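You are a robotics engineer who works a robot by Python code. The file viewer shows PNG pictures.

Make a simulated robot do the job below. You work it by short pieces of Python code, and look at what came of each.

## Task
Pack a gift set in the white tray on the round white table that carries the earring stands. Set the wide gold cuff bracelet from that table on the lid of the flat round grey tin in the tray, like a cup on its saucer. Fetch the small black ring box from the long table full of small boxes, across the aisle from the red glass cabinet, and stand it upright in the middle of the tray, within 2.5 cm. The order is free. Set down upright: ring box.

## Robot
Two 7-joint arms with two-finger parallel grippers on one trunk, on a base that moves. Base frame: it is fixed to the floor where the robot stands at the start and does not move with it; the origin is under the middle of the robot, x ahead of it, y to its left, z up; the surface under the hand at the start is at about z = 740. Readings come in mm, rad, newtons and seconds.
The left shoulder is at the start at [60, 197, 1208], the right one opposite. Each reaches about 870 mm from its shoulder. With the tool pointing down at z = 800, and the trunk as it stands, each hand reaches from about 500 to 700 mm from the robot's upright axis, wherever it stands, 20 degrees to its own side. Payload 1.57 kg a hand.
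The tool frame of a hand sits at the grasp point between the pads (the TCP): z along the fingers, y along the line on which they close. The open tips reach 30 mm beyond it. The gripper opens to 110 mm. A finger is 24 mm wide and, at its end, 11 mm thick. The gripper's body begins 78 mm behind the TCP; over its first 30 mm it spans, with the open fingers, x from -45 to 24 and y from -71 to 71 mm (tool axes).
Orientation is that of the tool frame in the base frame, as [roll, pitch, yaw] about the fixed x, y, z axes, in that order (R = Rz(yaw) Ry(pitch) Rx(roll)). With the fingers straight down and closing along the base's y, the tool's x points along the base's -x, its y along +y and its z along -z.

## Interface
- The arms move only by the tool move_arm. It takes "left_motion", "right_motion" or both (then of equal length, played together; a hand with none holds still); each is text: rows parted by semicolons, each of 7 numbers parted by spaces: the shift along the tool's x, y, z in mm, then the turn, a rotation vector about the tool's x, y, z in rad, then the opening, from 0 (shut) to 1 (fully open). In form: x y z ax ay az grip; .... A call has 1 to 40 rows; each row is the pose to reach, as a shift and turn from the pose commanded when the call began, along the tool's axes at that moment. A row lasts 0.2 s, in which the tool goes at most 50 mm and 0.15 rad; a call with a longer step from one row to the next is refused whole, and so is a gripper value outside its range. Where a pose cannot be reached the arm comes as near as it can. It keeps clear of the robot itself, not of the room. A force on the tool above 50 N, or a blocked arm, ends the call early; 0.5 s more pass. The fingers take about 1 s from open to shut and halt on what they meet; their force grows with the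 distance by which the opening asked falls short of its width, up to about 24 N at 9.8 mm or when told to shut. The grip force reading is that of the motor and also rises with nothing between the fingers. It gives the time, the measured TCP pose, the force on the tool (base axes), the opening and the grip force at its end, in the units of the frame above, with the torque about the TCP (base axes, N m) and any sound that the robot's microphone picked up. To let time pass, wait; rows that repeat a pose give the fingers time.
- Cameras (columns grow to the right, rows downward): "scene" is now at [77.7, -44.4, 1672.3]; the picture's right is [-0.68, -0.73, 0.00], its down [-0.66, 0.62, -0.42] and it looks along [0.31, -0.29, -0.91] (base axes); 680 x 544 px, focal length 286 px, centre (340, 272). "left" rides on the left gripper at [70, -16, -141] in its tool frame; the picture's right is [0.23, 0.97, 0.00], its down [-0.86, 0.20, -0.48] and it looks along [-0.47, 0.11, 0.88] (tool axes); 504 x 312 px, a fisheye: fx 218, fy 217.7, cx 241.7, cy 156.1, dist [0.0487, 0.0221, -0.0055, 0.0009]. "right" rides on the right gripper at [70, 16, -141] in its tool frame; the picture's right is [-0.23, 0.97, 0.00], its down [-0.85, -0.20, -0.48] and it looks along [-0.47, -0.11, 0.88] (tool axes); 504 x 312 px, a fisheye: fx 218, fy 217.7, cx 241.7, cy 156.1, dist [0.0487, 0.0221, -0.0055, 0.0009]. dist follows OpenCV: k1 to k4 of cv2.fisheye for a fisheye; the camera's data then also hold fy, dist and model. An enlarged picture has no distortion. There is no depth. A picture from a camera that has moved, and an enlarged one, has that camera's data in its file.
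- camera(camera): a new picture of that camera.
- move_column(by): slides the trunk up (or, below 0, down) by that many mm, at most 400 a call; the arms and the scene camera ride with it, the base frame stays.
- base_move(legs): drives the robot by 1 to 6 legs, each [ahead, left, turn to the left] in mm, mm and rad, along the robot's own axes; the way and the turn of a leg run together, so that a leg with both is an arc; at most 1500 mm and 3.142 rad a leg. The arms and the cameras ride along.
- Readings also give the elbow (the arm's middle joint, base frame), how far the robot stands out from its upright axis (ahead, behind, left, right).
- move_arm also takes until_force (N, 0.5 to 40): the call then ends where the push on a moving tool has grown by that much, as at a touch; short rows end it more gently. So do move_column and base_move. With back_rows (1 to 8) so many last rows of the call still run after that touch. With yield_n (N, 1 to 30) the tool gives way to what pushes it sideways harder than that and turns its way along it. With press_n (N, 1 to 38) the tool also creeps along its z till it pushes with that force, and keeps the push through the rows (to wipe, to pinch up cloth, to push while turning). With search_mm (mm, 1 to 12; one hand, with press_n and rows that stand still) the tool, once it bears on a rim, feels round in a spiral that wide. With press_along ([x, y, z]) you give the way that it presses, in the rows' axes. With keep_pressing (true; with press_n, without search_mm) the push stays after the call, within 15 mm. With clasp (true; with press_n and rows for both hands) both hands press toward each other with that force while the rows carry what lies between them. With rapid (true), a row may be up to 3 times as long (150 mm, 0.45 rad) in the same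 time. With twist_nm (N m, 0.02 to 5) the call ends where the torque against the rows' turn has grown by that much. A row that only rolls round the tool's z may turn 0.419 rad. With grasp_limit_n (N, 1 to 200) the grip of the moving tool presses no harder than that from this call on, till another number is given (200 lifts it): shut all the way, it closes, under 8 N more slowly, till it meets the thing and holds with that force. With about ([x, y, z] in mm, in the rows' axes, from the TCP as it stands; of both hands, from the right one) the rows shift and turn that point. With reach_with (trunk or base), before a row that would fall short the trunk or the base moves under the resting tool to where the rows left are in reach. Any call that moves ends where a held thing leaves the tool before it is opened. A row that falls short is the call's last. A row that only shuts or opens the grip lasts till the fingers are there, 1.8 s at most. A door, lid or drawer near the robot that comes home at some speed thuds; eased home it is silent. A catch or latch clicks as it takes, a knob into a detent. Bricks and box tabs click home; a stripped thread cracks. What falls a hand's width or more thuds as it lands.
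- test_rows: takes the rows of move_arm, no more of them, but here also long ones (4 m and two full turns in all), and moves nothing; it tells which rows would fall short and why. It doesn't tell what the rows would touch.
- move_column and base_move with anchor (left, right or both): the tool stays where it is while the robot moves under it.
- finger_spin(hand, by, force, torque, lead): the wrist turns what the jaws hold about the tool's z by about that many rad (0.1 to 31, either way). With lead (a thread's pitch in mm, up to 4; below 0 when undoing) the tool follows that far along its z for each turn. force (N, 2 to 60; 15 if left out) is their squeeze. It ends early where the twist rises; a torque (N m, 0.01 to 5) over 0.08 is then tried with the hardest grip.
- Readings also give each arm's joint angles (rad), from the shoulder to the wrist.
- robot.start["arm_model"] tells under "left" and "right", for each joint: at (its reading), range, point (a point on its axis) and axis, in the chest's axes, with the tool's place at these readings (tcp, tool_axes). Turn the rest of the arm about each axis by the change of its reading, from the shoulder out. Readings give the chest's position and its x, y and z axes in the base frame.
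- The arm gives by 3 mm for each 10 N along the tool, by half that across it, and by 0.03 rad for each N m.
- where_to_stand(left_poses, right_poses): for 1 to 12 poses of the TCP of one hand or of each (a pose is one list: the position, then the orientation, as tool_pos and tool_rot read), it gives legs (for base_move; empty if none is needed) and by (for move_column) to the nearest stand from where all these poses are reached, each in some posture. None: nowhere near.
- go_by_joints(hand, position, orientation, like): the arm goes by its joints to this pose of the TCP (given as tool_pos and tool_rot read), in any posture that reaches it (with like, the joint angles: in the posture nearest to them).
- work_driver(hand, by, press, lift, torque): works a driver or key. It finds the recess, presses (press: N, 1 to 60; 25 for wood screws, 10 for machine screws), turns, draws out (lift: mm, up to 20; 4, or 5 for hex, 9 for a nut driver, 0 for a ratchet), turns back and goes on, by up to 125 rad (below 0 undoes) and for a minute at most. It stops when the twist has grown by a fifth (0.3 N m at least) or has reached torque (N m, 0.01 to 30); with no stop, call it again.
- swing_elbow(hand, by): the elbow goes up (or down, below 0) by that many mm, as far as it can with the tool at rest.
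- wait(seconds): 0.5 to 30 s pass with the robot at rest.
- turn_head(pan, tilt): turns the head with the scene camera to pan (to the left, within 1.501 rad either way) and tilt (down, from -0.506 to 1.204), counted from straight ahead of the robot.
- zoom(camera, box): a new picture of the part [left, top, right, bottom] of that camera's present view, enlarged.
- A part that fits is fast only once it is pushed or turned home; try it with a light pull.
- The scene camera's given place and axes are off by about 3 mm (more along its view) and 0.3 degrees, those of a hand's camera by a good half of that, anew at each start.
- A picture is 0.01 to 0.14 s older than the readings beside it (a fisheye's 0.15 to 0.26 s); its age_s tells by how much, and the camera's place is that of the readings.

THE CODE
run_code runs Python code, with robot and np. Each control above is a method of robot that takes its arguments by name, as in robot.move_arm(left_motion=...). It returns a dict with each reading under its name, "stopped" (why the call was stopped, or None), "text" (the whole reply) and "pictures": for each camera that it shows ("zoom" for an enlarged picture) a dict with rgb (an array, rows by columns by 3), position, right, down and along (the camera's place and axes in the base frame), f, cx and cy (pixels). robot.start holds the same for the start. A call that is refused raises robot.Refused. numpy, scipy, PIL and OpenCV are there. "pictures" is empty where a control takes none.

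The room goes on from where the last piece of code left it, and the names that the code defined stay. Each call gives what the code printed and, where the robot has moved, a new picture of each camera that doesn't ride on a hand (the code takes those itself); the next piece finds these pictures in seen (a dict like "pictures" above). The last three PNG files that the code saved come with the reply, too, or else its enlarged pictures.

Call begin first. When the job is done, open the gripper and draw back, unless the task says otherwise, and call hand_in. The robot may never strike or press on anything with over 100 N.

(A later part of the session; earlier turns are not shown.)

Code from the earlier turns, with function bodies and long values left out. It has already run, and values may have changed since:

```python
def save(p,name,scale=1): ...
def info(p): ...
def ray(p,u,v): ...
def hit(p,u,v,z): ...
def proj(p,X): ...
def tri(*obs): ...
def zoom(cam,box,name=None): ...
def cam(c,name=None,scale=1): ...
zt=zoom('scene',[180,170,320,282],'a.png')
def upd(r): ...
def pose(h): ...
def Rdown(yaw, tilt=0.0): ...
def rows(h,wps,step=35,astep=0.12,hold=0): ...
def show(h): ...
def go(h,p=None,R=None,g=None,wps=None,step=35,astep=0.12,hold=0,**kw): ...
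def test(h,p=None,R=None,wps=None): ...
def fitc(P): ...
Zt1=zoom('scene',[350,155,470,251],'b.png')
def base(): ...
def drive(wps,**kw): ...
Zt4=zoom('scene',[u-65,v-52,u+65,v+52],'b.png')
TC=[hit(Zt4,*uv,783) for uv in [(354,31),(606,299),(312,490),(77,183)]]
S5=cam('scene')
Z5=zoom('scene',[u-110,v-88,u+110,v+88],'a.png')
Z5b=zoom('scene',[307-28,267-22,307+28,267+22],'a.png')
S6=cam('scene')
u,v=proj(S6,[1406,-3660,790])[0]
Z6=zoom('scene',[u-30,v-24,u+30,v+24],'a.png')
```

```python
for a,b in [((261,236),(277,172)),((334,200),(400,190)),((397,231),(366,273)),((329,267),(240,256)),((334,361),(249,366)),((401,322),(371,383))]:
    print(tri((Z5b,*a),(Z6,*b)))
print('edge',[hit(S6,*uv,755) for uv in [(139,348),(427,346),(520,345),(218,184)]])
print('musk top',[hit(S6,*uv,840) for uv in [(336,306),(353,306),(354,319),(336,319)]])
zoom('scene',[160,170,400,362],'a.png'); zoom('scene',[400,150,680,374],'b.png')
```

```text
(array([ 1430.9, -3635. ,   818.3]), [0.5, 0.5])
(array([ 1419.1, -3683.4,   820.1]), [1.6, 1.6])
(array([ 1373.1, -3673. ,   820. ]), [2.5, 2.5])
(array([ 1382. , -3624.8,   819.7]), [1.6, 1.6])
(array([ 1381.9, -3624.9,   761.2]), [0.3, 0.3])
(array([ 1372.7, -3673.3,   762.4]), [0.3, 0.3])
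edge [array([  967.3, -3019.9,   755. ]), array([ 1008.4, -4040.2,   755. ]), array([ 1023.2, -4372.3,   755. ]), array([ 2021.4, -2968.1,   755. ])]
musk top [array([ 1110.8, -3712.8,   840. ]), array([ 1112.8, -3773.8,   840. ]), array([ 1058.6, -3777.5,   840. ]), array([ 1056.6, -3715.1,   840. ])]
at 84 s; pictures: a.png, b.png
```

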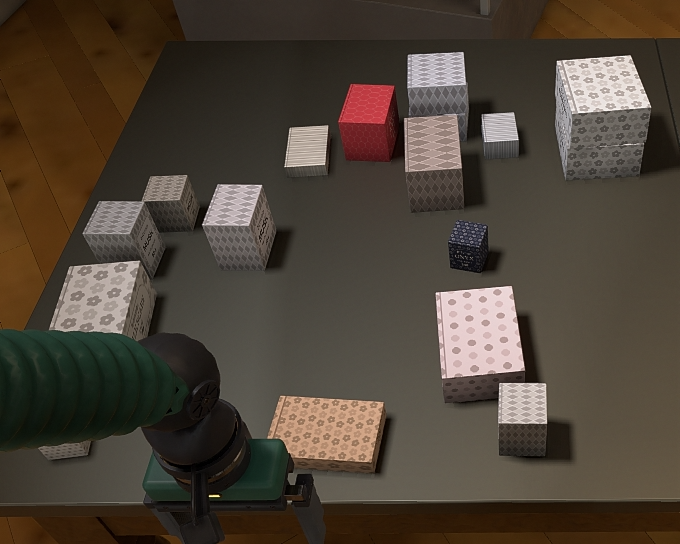

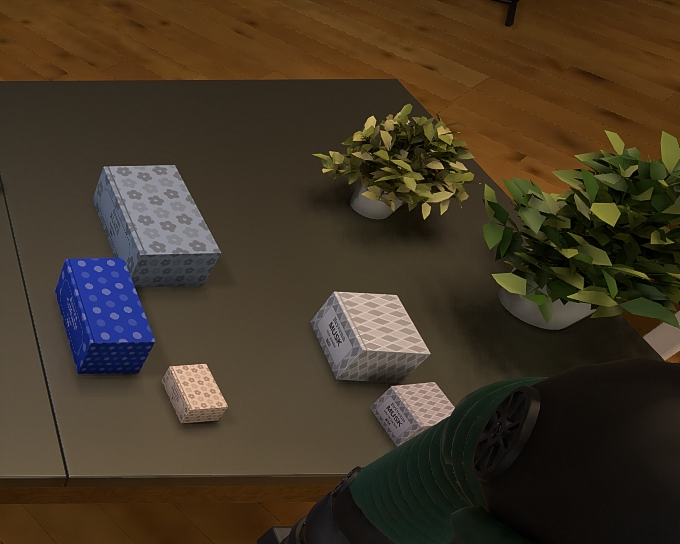

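```python
r=drive([(414.8,-3747.4,-30),(680,-3795,-30)])
r=upd(robot.turn_head(pan=0.7,tilt=0.9))
test('left',wps=[([1401,-3654,930],Rdown(-12),None),([1401,-3654,805],Rdown(-12),None)])
print(r['text'])
```

```text
[[0.0, 0.0, -0.55], [253.47, 91.38, 0.0]]
base [684.5, -3795.0, -0.527] stands [507.0, 311.0, 403.0, 469.0]
left pos [1200.9, -3804.8, 957.9] rot [-3.139, 0.004, 2.621] F [-0.8, 0.1, -0.2] w 109.9 gf 0.0 elbow [1058.1, -3631.7, 1425.2] base [684.5, -3795.0, -0.527]
right pos [767.9, -4305.4, 951.8] rot [3.141, -0.002, 2.615] F [0.0, 0.5, 0.2] w 110.1 gf 0.1 elbow [729.5, -4153.7, 1462.0] base [684.5, -3795.0, -0.527]
every row is in reach
t: 90.0
left_tool_pos: [1199.0, -3805.7, 957.5]
left_tool_rot: [-3.14, 0.004, 2.621]
left_contact_force: [0.3, 0.2, 0.0]
left_wrist_torque: [-0.01, -0.01, -0.03]
left_grip_width: 109.9
left_gripper_force: 0.1
left_joint angles: [0.73, 0.728, 0.726, 2.002, -0.754, 0.696, 0.485]
left_elbow: [1058.1, -3631.7, 1425.2]
right_tool_pos: [766.9, -4307.8, 951.4]
right_tool_rot: [3.139, -0.002, 2.615]
right_contact_force: [0.4, 1.4, 0.2]
right_wrist_torque: [0.0, -0.01, -0.02]
right_grip_width: 110.1
right_gripper_force: 0.1
right_joint angles: [0.452, 0.508, -0.216, 2.227, 0.257, 0.429, -0.876]
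right_elbow: [726.1, -4151.4, 1461.7]
trunk travel left (down, up): [-703.0, 287.0]
robot x, y, heading: [684.1, -3795.3, -0.527]
stands out: [508.0, 311.0, 400.0, 471.0]
chest position: [684.2, -3796.0, 1207.2]
chest axes: [[0.8645, -0.5026, -0.0021], [0.5026, 0.8645, 0.0001], [0.0017, -0.0011, 1.0]]
head pan, tilt: [0.7, 0.899]
at 90 s; pictures: scene
```

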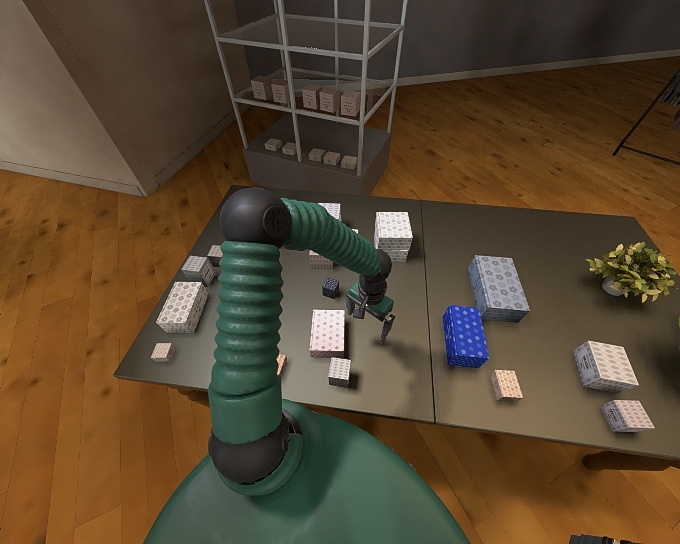

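```python
S7=cam('scene'); u,v=proj(S7,[1401,-3654,790])[0]; Z7=zoom('scene',[u-30,v-24,u+30,v+24],'c.png')
r=go('left',wps=[([1401,-3654,950],Rdown(-12),None),([1401,-3654,895],None,None)],hold=1)
Lf=cam('left','a.png',2)
u,v=proj(Lf,[1401,-3654,810])[0]; print(u,v)
Lfz=zoom('left',[u-55,v-55,u+55,v+55],'b.png')
```

```text
left pos [1401.1, -3654.2, 895.0] rot [-3.14, -0.005, 2.931] F [0.8, -0.6, -0.1] w 109.9 gf 0.0 elbow [1130.8, -3586.8, 1280.5] base [684.1, -3795.3, -0.527]
244.45420419622934 115.43119597296365
at 93 s; pictures: scene, c.png, a.png, b.png
```

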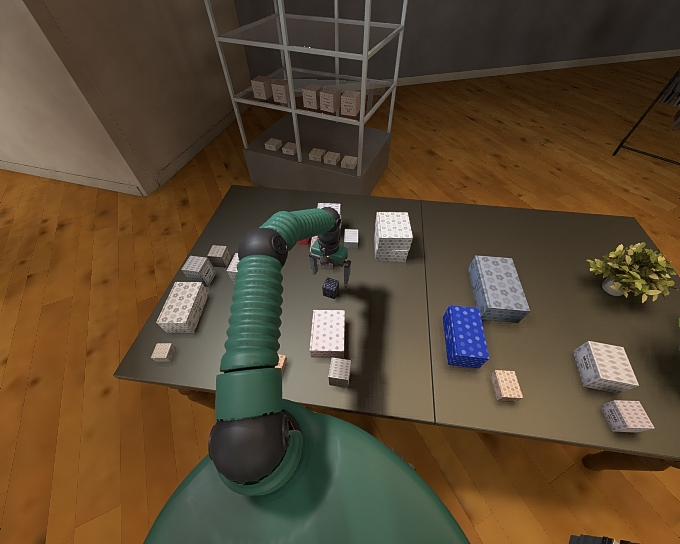

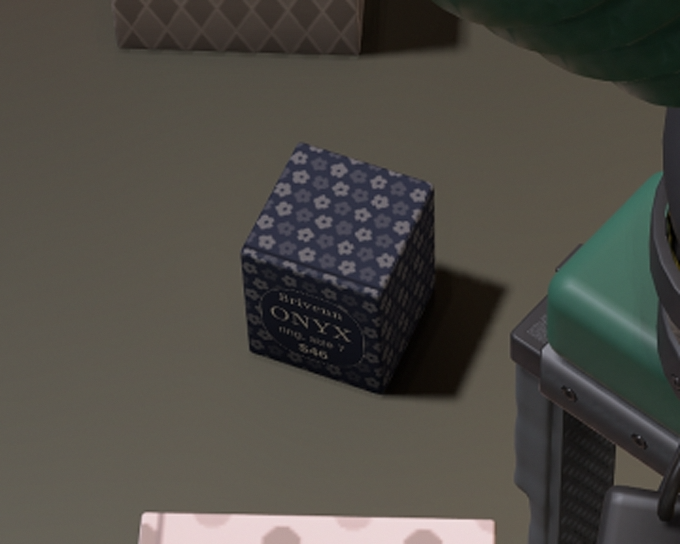

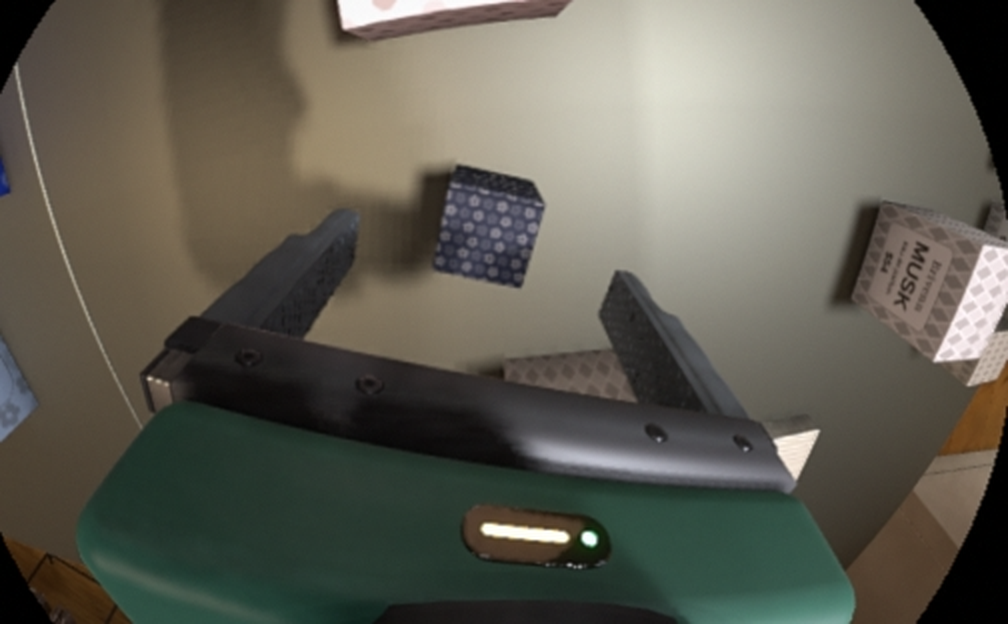

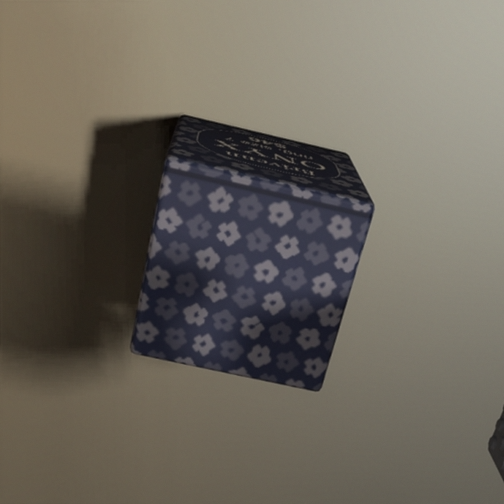

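```python
B=[]
for a,b in [((321,392),(298,143)),((130,352),(435,184)),((166,162),(381,293)),((375,207),(242,249))]:
    X,e=tri((Lfz,*a),(Z7,*b)); print(X,e)
print('bottom',tri((Lfz,180,114),(Z7,384,394)),tri((Lfz,349,153),(Z7,250,351)))
B=[hit(Lfz,*uv,819.5) for uv in [(321,392),(130,352),(166,162),(375,207)]]; bc=np.mean(B,0); print(B,bc)
print([ (round(np.linalg.norm(B[(i+1)%4]-B[i]),1),round(np.degrees(np.arctan2(*(B[(i+1)%4]-B[i])[[1,0]])),1)) for i in range(4)])
r=go('left',[bc[0],bc[1],860],Rdown(-12),g=0.8,hold=1)
r=go('left',[bc[0],bc[1],806],Rdown(-12),step=5,until_force=4)
Lg=cam('left','a.png',2)
```

```text
[ 1432.2 -3634.4   817.4] [0.5, 0.5]
[ 1419.6 -3683.6   822.4] [0.3, 0.3]
[ 1373.1 -3673.8   822.1] [0.1, 0.1]
[ 1382.5 -3625.5   822. ] [0.1, 0.1]
bottom (array([ 1372. , -3674.1,   763.6]), [0.1, 0.1]) (array([ 1382.1, -3625.4,   762.4]), [0.1, 0.1])
[array([ 1431.4, -3635. ,   819.5]), array([ 1421.1, -3684.2,   819.5]), array([ 1373.7, -3674.1,   819.5]), array([ 1383.1, -3625.2,   819.5])] [ 1402.3 -3654.6   819.5]
[(np.float64(50.2), np.float64(-101.8)), (np.float64(48.4), np.float64(168.0)), (np.float64(49.8), np.float64(79.1)), (np.float64(49.2), np.float64(-11.4))]
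left pos [1403.6, -3652.5, 858.7] rot [-3.141, 0.002, 2.932] F [-0.5, -0.1, 0.1] w 90.0 gf 0.2 elbow [1134.4, -3591.7, 1253.0] base [684.2, -3795.3, -0.527]
left pos [1401.7, -3656.9, 805.8] rot [3.14, 0.006, 2.932] F [-0.7, -0.7, 0.8] w 87.8 gf 0.1 elbow [1138.1, -3597.7, 1217.5] base [684.1, -3795.3, -0.527]
at 96 s; pictures: scene, a.png
```

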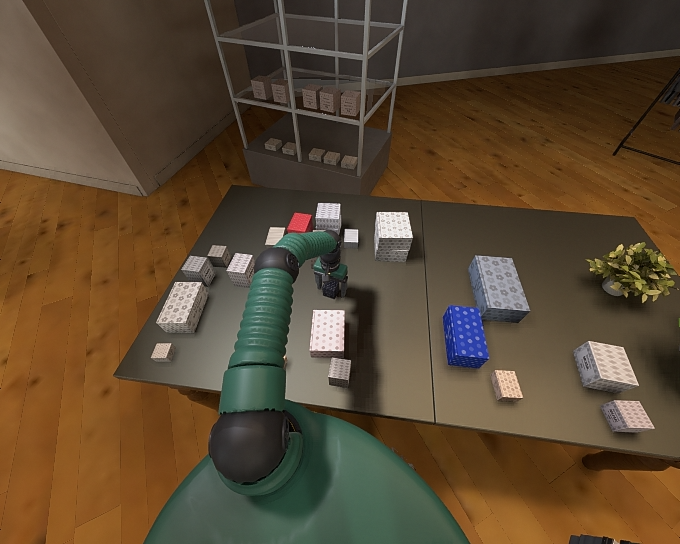

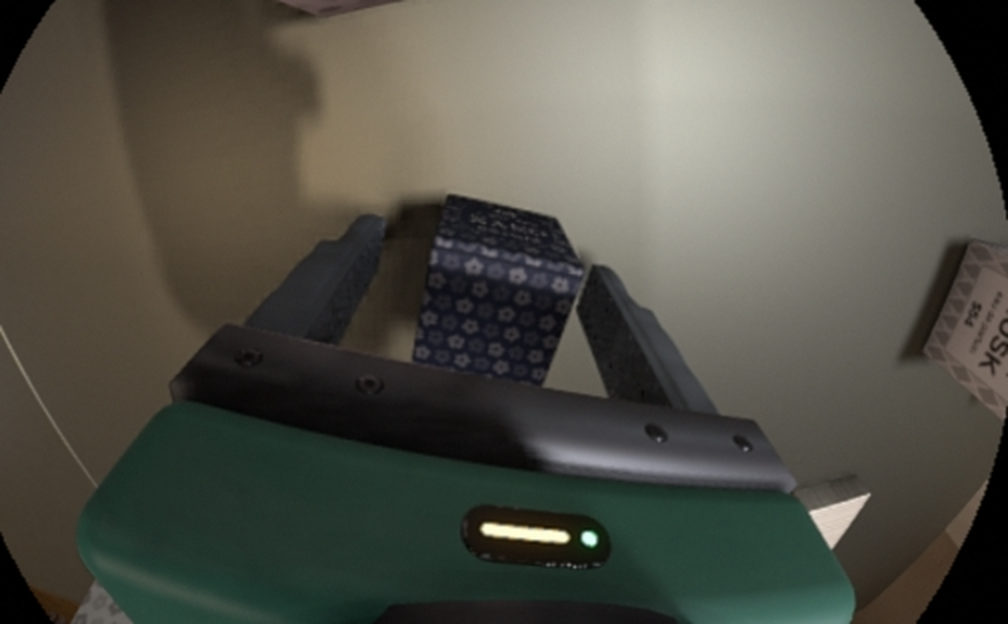

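```python
r=go('left',[1402,-3654.5,805],Rdown(-11.6),hold=1)
r=go('left',None,None,g=0.0,hold=3,grasp_limit_n=12)
pg,Rg=pose('left')
Lh=cam('left','a.png',2)
r=go('left',pg+[0,0,25],None,step=8)
r=go('left',pg+[0,0,170],None,step=25)
Li=cam('left','b.png',2)
```

```text
left pos [1402.0, -3653.0, 804.8] rot [-3.14, -0.004, 2.942] F [0.4, 0.0, 0.4] w 87.8 gf 0.1 elbow [1140.9, -3600.5, 1214.7] base [684.1, -3795.3, -0.527]
left pos [1401.8, -3653.2, 804.7] rot [-3.14, -0.006, 2.942] F [0.8, -0.4, -0.2] w 49.1 gf 10.4 elbow [1141.4, -3601.0, 1211.0] base [684.1, -3795.3, -0.527]
left pos [1403.3, -3654.0, 830.7] rot [-3.14, -0.006, 2.942] F [-0.3, 0.6, -0.9] w 49.1 gf 10.7 elbow [1139.3, -3595.1, 1233.2] base [684.1, -3795.3, -0.527]
left pos [1400.1, -3652.3, 974.6] rot [-3.14, -0.006, 2.942] F [-0.3, -0.3, -0.3] w 49.1 gf 9.8 elbow [1112.8, -3583.9, 1322.8] base [684.1, -3795.3, -0.527]
at 102 s; pictures: scene, a.png, b.png
```

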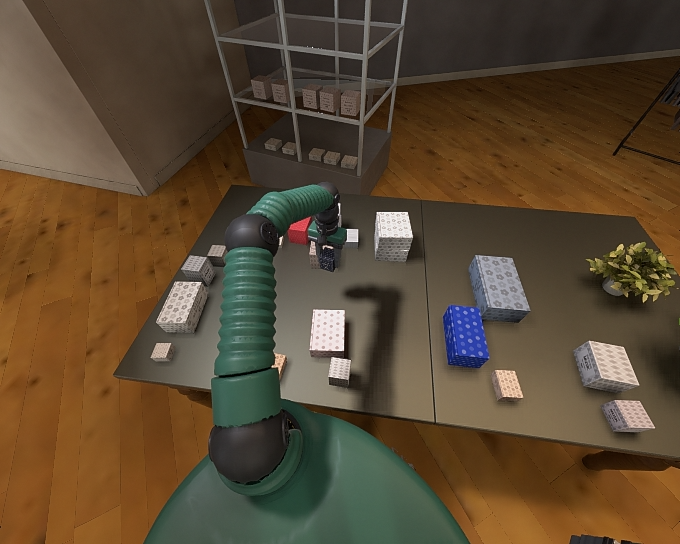

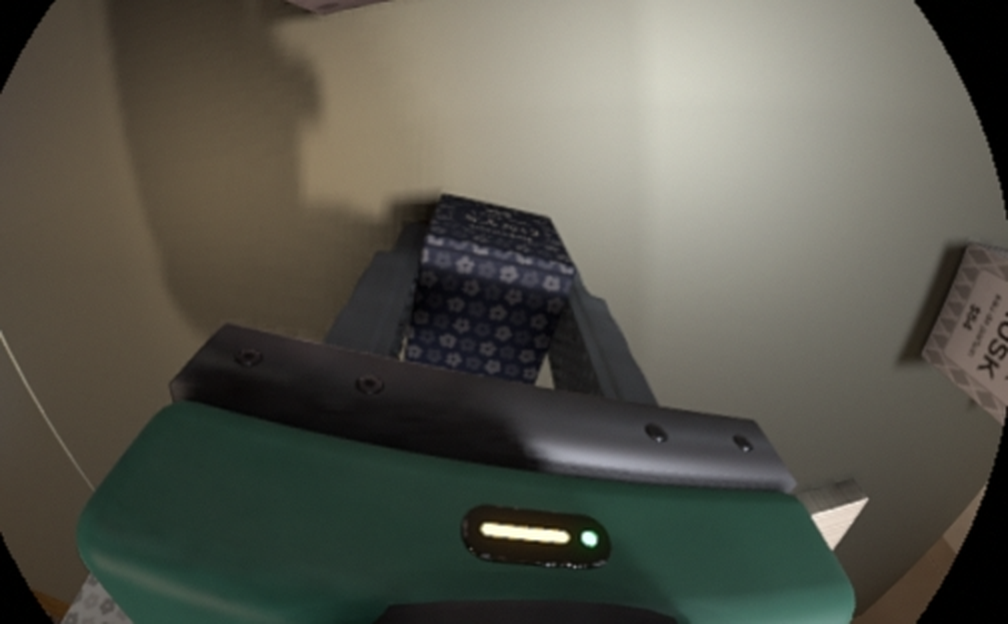

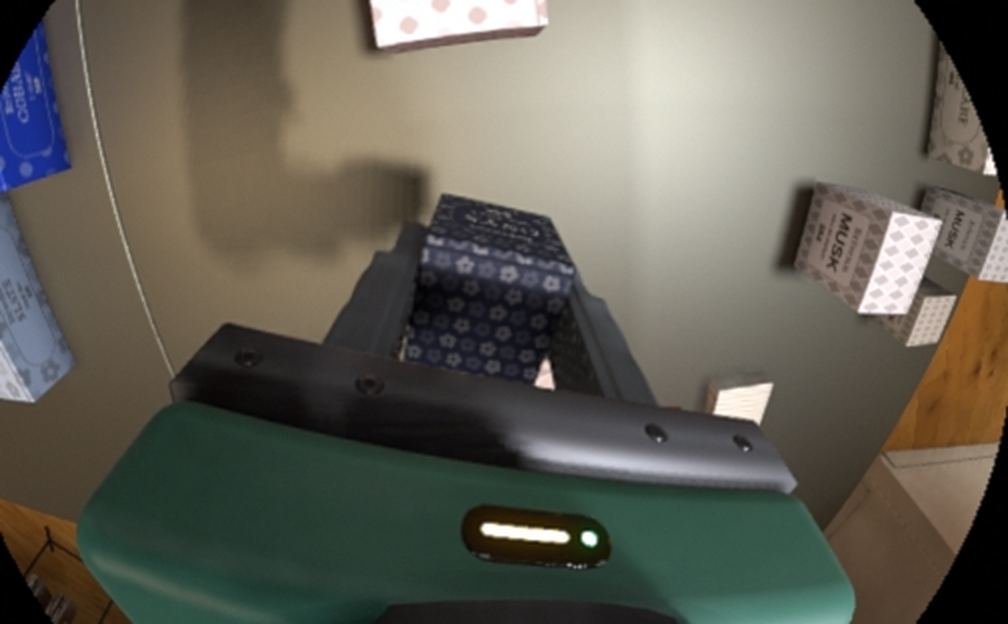

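```python
r=go('left',[1195,-3815,985],Rdown(-20))
r=drive([(450,-3750,0),(400,-2400,35)])
r=upd(robot.turn_head(pan=0.5,tilt=0.75))
Lj=cam('left','a.png',2)
```

```text
left pos [1194.5, -3813.7, 985.0] rot [3.134, -0.001, 2.796] F [0.1, -0.4, -0.6] w 49.1 gf 10.3 elbow [1044.0, -3641.3, 1438.0] base [684.1, -3795.3, -0.527]
[[-225.12, -78.59, 0.0], [0.0, 0.0, 0.53], [-50.0, 1350.0, 0.0], [0.0, 0.0, 0.61]]
base [367.2, -2392.7, 0.66] stands [508.0, 331.0, 382.0, 472.0]
left pos [575.2, -1924.8, 984.1] rot [3.138, 0.0, -2.308] F [1.2, -0.3, -0.9] w 49.1 gf 10.7 elbow [354.2, -2001.9, 1439.8] base [367.2, -2392.7, 0.66]
right pos [872.3, -2505.9, 950.8] rot [3.139, -0.001, -2.481] F [0.4, 0.4, 0.6] w 110.1 gf 0.0 elbow [708.7, -2482.1, 1464.3] base [367.2, -2392.7, 0.66]
at 118 s; pictures: scene, a.png
```

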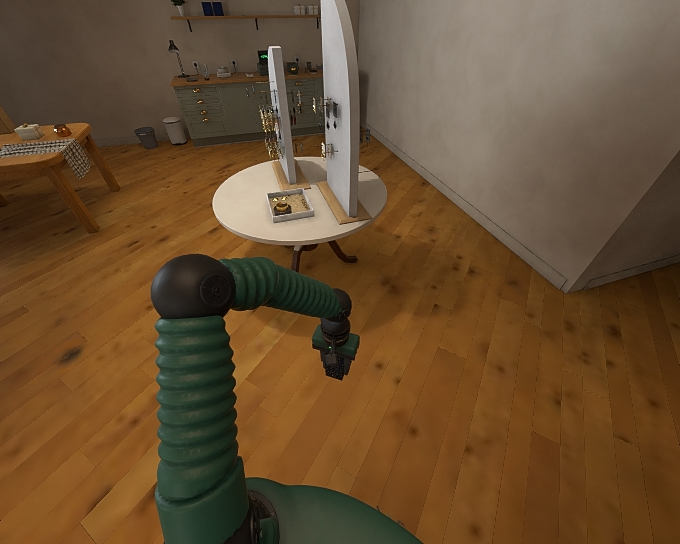

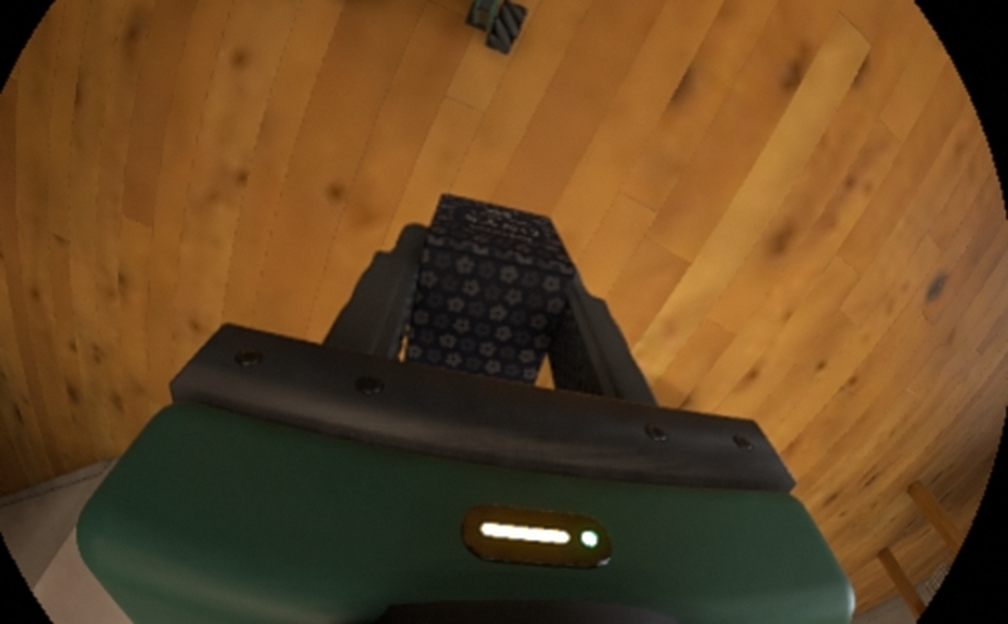

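```python
r=drive([(340,-1450,25)])
r=upd(robot.turn_head(pan=0.5,tilt=0.95))
S8=cam('scene'); u,v=proj(S8,[780,-663,770])[0]; Z8=zoom('scene',[u-60,v-48,u+60,v+48],'a.png')
r=drive([(365,-1195,25)])
r=go('left',[560,-690,985],Rdown(60))
r=upd(robot.turn_head(pan=0.45,tilt=1.0))
S9=cam('scene'); u,v=proj(S9,[780,-663,770])[0]; Z9=zoom('scene',[u-65,v-52,u+65,v+52],'b.png')
```

```text
[[554.99, 762.37, 0.0], [0.0, 0.0, -0.22]]
base [341.0, -1473.6, 0.439] stands [509.0, 314.0, 385.0, 470.0]
left pos [650.6, -1062.6, 984.0] rot [-3.139, 0.001, -2.529] F [-0.3, 0.2, -0.6] w 49.1 gf 10.6 elbow [419.4, -1093.3, 1440.6] base [341.0, -1473.6, 0.439]
right pos [811.6, -1694.7, 951.7] rot [3.14, -0.003, -2.701] F [0.3, 0.1, -0.6] w 110.1 gf 0.0 elbow [662.5, -1637.2, 1464.5] base [341.0, -1473.6, 0.439]
[[140.13, 242.21, 0.0]]
base [365.0, -1199.1, 0.439] stands [508.0, 328.0, 394.0, 464.0]
left pos [671.5, -780.8, 982.9] rot [-3.134, 0.0, -2.531] F [0.0, 1.0, -0.5] w 49.1 gf 10.6 elbow [445.3, -813.3, 1440.5] base [365.0, -1199.1, 0.439]
right pos [832.3, -1414.3, 953.6] rot [-3.136, -0.001, -2.702] F [0.6, 0.6, 0.5] w 110.1 gf 0.1 elbow [684.4, -1361.0, 1462.1] base [365.0, -1199.1, 0.439]
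left pos [562.4, -700.9, 989.3] rot [3.128, 0.001, -2.092] F [0.8, 0.0, 0.4] w 49.1 gf 10.7 elbow [376.3, -813.8, 1460.2] base [364.9, -1199.2, 0.439]
at 130 s; pictures: scene, a.png, b.png
```

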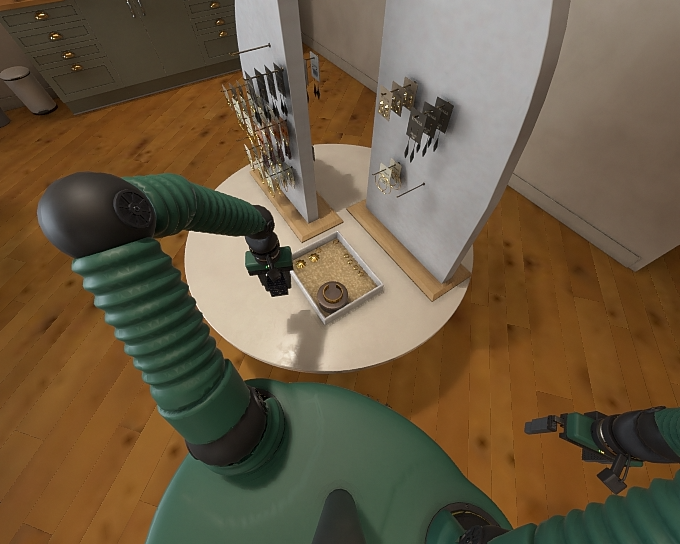

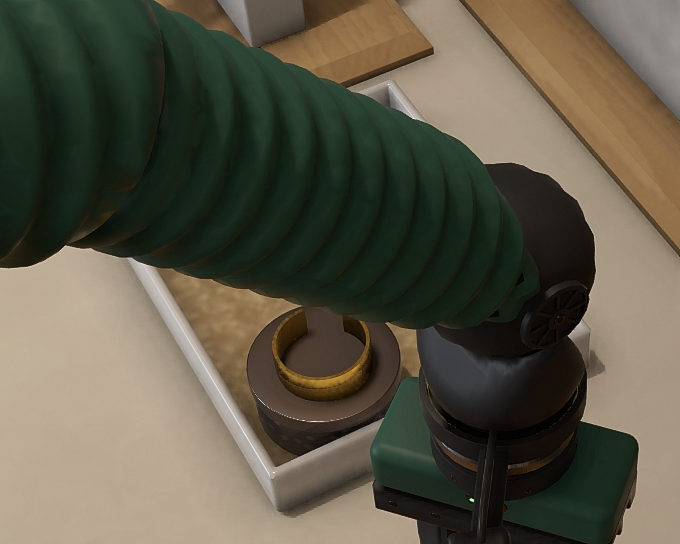

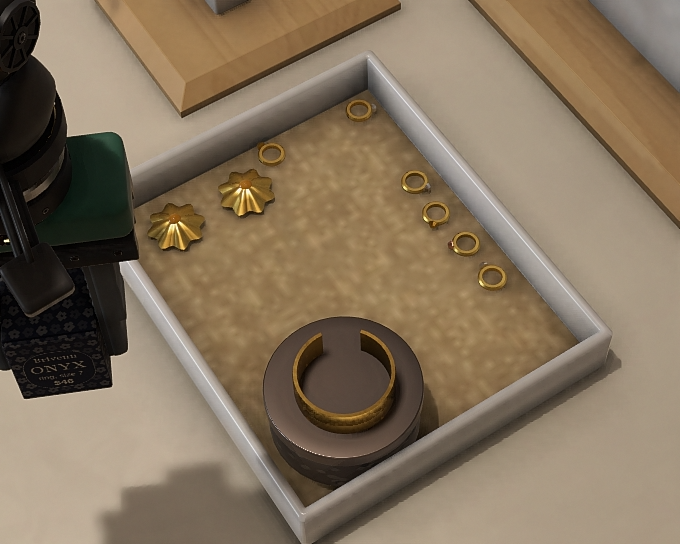

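```python
T=[hit(Z9,*uv,783) for uv in [(369,52),(610,332),(304,518)]]; tc=(T[0]+T[2])/2; print(T,tc)
print('floor',tri((Z9,359,110),(Zt1,90,206)),tri((Z9,492,277),(Zt1,302,152)))
test('left',wps=[([tc[0],tc[1],960],Rdown(84.4),None),([tc[0],tc[1],785],Rdown(84.4),None)])
r=go('left',wps=[([tc[0],tc[1],965],Rdown(84.4),None),([tc[0],tc[1],880],None,None)],step=25,hold=1)
Lk=cam('left','a.png',2)
S=cam('scene'); Z=zoom('scene',[u-65,v-52,u+65,v+52],'b.png')
```

```text
[array([ 919.7, -523.3,  783. ]), array([ 890.4, -826.7,  783. ]), array([ 641.2, -802.6,  783. ])] [ 780.4 -663.   783. ]
floor (array([ 892.4, -544.4,  752.7]), [0.2, 0.2]) (array([ 871.7, -727.2,  751.3]), [0.4, 0.4])
every row is in reach
left pos [782.6, -661.0, 881.2] rot [-3.137, 0.003, -1.668] F [-0.7, -1.1, -0.7] w 49.1 gf 10.2 elbow [543.9, -776.9, 1294.0] base [365.1, -1199.3, 0.439]
at 133 s; pictures: scene, a.png, b.png
```

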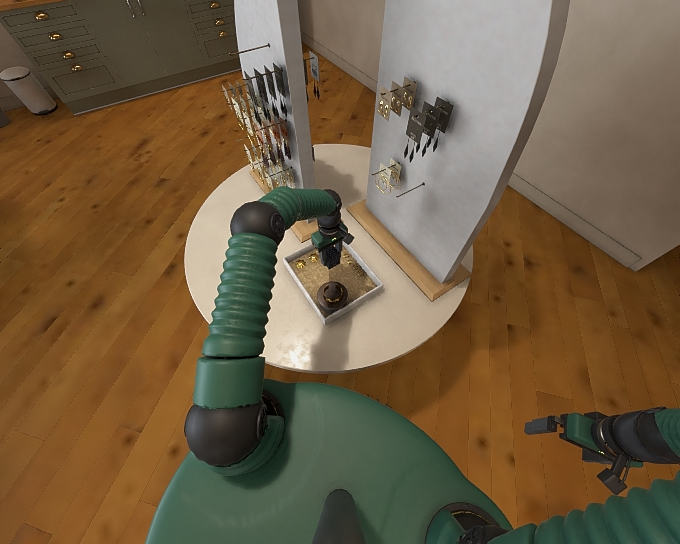

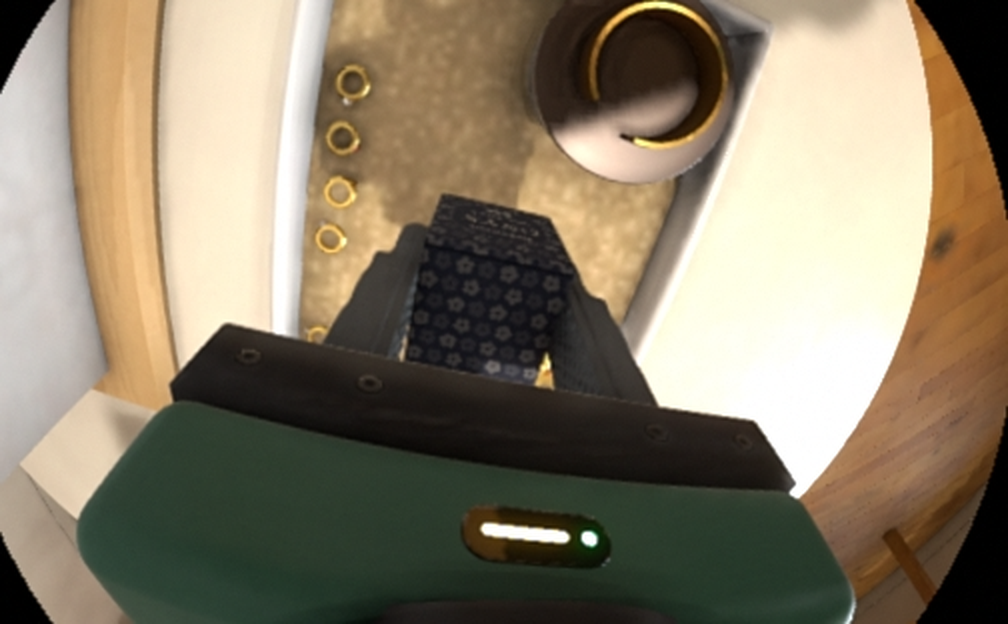

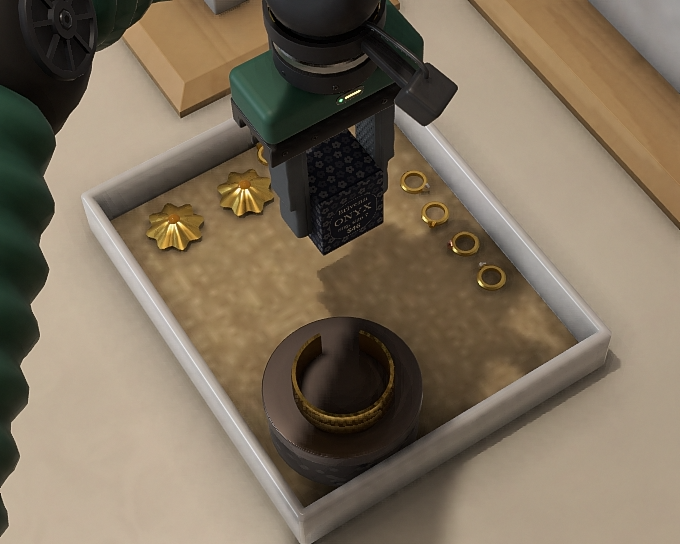

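```python
r=go('left',[tc[0],tc[1],830],Rdown(84.4),step=12,hold=1)
r=go('left',[tc[0],tc[1],802],Rdown(84.4),step=5,until_force=4)
r=go('left',[tc[0],tc[1],782],Rdown(84.4),step=1.5,until_force=3)
r=upd(robot.wait(seconds=0.6)); show('left')
Ll=cam('left','a.png',2)
Z=zoom('scene',[u-45,v-36,u+45,v+36],'b.png')
```

```text
left pos [780.7, -662.3, 829.0] rot [-3.14, 0.0, -1.668] F [1.3, 0.5, 0.0] w 49.1 gf 11.0 elbow [545.9, -771.4, 1255.9] base [365.1, -1199.3, 0.439]
left pos [780.4, -663.6, 803.5] rot [-3.14, 0.001, -1.668] F [-0.3, -0.2, -0.7] w 49.1 gf 11.1 elbow [554.0, -772.0, 1238.6] base [365.0, -1199.3, 0.439]
STOPPED: stopped in row 9 (left hand): the force on the tool changed by as much as was asked; the commanded pose now lies on the row's line, as far along as the tool got
left pos [780.5, -664.1, 793.4] rot [-3.14, 0.0, -1.668] F [0.0, 0.3, 1.9] w 49.1 gf 10.2 elbow [550.9, -768.9, 1226.7] base [365.0, -1199.3, 0.439]
left pos [780.4, -664.0, 793.4] rot [-3.14, 0.0, -1.668] F [1.0, -0.6, 2.0] w 49.1 gf 10.6 elbow [550.9, -768.9, 1226.7] base [365.1, -1199.3, 0.439]
at 140 s; pictures: scene, a.png, b.png
```

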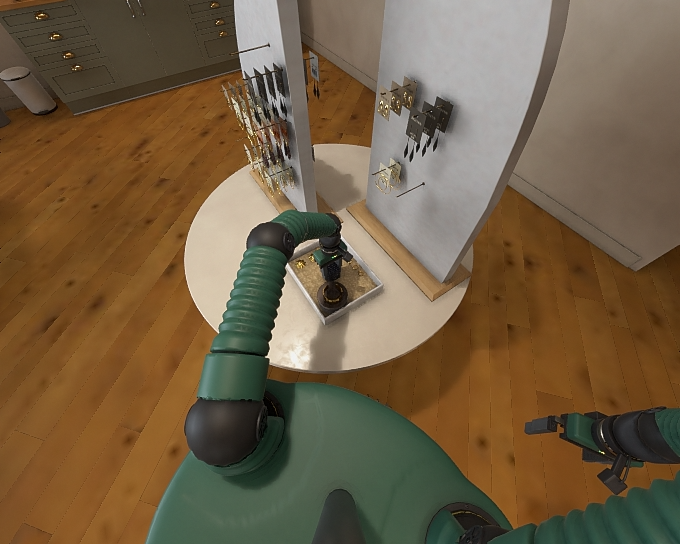

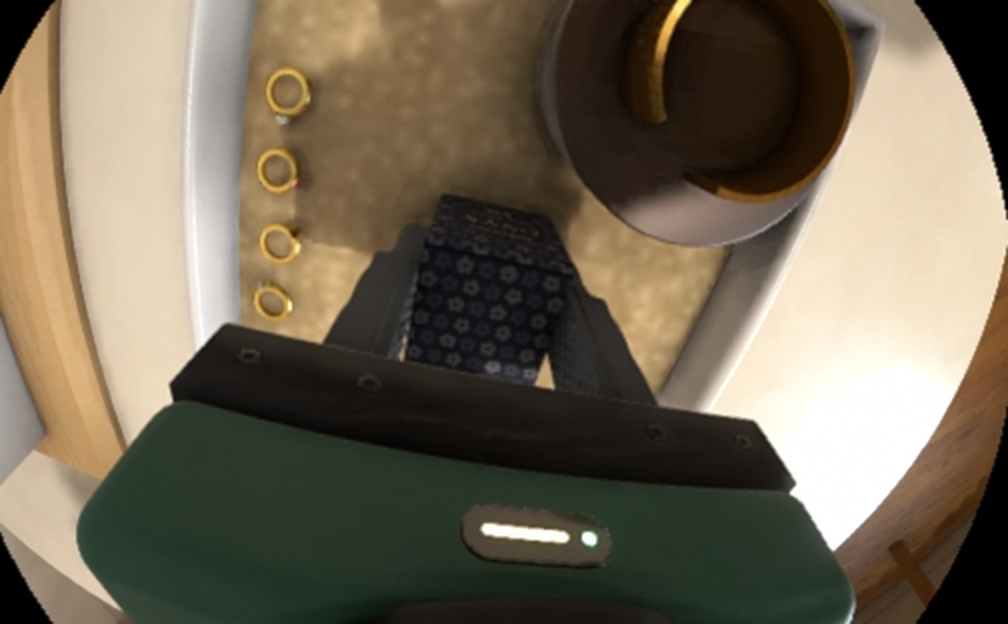

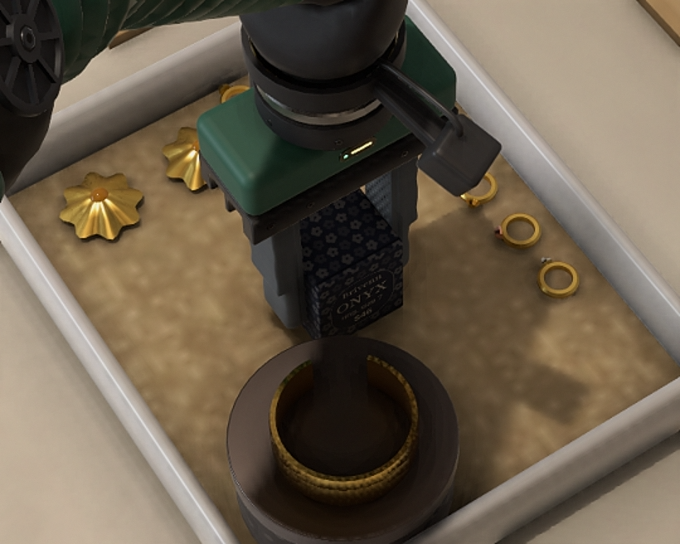

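```python
r=go('left',None,None,g=0.5,hold=2)
r=go('left',None,None,g=0.68,hold=2)
p,R=pose('left')
r=go('left',p+[0,0,60],None,step=10)
r=go('left',p+[0,0,150],None,step=25)
Lm=cam('left','a.png',2)
r=go('left',[520,-720,985],Rdown(45),g=1.0)
r=upd(robot.wait(seconds=2))
S10=cam('scene'); Z10=zoom('scene',[u-65,v-52,u+65,v+52],'b.png')
Z11=zoom('scene',[u-35,v-20,u+35,v+36],'c.png')
```

```text
left pos [780.8, -663.6, 793.0] rot [3.139, -0.004, -1.667] F [0.0, -0.1, -0.7] w 55.6 gf 0.1 elbow [556.4, -772.8, 1227.5] base [365.0, -1199.3, 0.439]
left pos [780.7, -663.3, 793.5] rot [3.137, -0.004, -1.667] F [-0.1, -0.3, 1.0] w 74.5 gf 0.1 elbow [556.4, -773.8, 1228.3] base [365.1, -1199.3, 0.439]
left pos [778.4, -662.9, 853.6] rot [3.139, -0.004, -1.667] F [0.0, 0.1, 0.3] w 74.5 gf 0.0 elbow [544.2, -770.9, 1274.4] base [365.1, -1199.3, 0.439]
left pos [783.1, -663.2, 944.0] rot [3.137, -0.004, -1.667] F [0.8, -0.1, 0.2] w 74.5 gf 0.0 elbow [530.6, -779.3, 1327.1] base [365.0, -1199.3, 0.439]
left pos [518.2, -722.1, 985.5] rot [-3.138, 0.002, -2.356] F [-0.3, 0.1, 0.0] w 110.2 gf 0.0 elbow [349.9, -829.5, 1471.3] base [364.9, -1199.3, 0.439]
at 149 s; pictures: scene, a.png, b.png, c.png
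```

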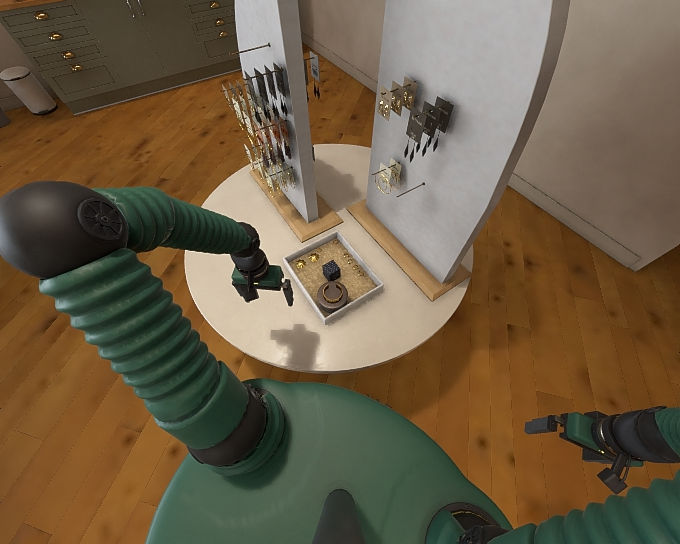

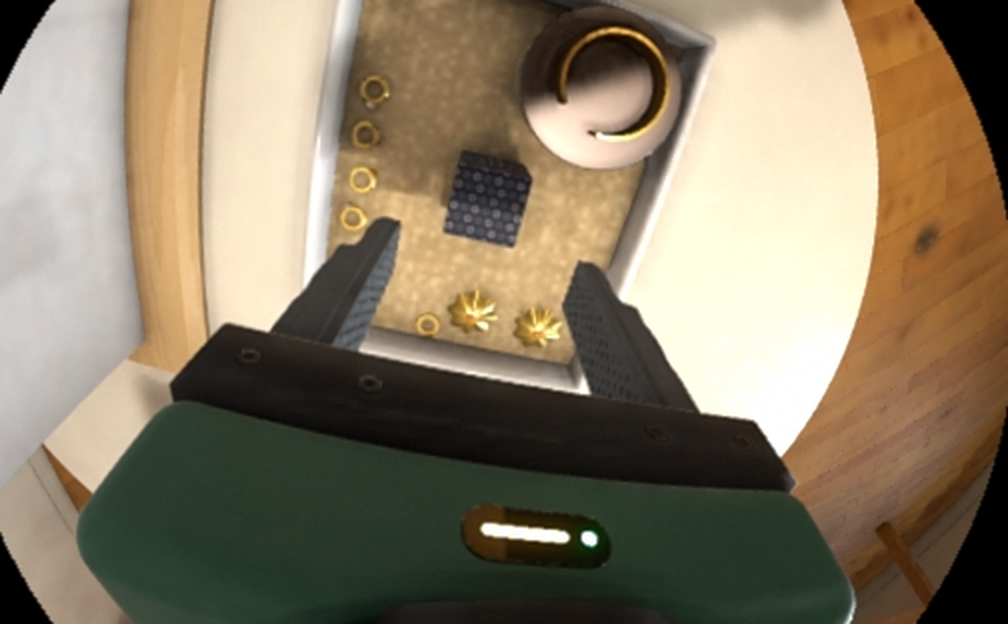

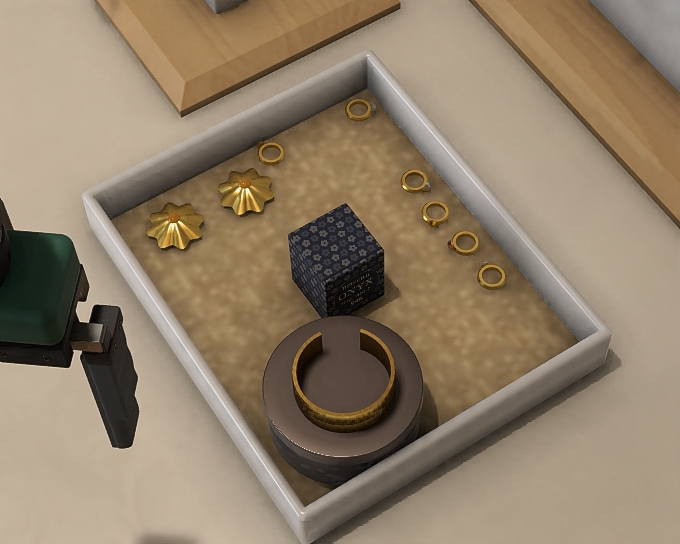

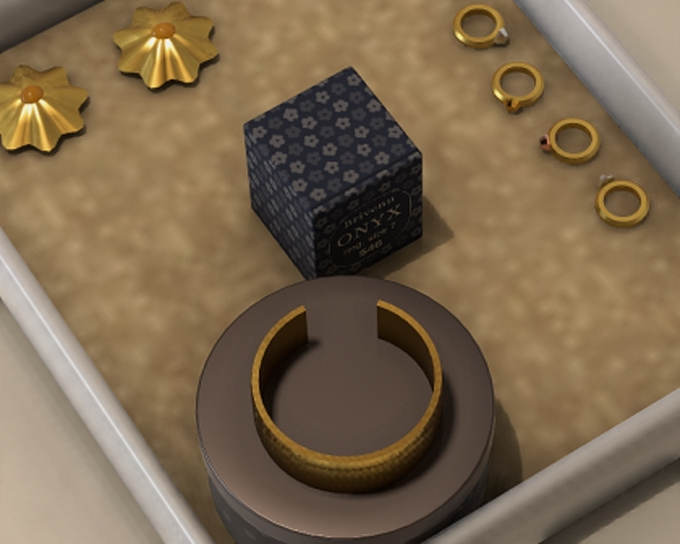

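```python
T=np.mean([hit(Z10,*uv,783) for uv in [(369,52),(610,332),(304,518),(84,196)]],0)
Bx=np.mean([hit(Z11,*uv,809) for uv in [(243,124),(351,67),(422,153),(314,210)]],0)
print('tray',T,'box',Bx,'off',np.linalg.norm((T-Bx)[:2]))
t=fitc([hit(Z11,*uv,797) for uv in [(197,410),(230,320),(340,276),(450,310),(494,410),(460,500),(345,540),(230,500)]])
c=fitc([hit(Z11,*uv,818.5) for uv in [(304,309),(268,338),(255,380),(280,436),(347,460),(415,435),(438,380),(420,330),(380,304)]])
print(t[:2],c[:2],np.linalg.norm(t[0]-c[0]))
r=drive([(225,-1385,25)])
```

```text
tray [ 780.1 -663.5  783. ] box [ 778.8 -662.2  809. ] off 1.8769185008927305
(array([ 715.9, -749.3]), np.float64(54.4)) (array([ 716.1, -750.6]), np.float64(32.4)) 1.3273518273209373
[[-205.74, -108.54, 0.0]]
base [227.6, -1383.4, 0.435] stands [388.0, 323.0, 438.0, 473.0]
left pos [380.9, -908.4, 985.0] rot [-3.139, 0.004, -2.36] F [0.4, 0.4, 0.7] w 110.2 gf 0.1 elbow [211.3, -1014.9, 1473.3] base [227.6, -1383.4, 0.435]
right pos [695.6, -1608.4, 951.1] rot [3.139, -0.004, -2.706] F [-0.2, -0.4, -0.5] w 110.1 gf 0.2 elbow [542.8, -1546.3, 1462.0] base [227.6, -1383.4, 0.435]
at 151 s; pictures: scene
```

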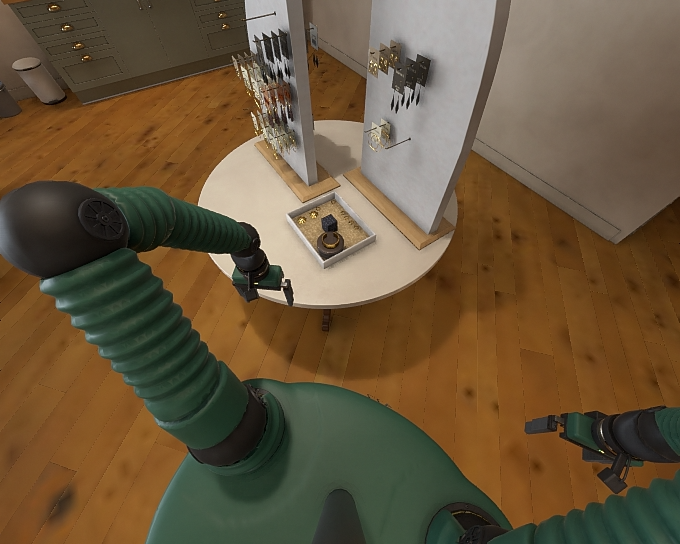

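Request:
hand_in()

```text
Handed in.
```

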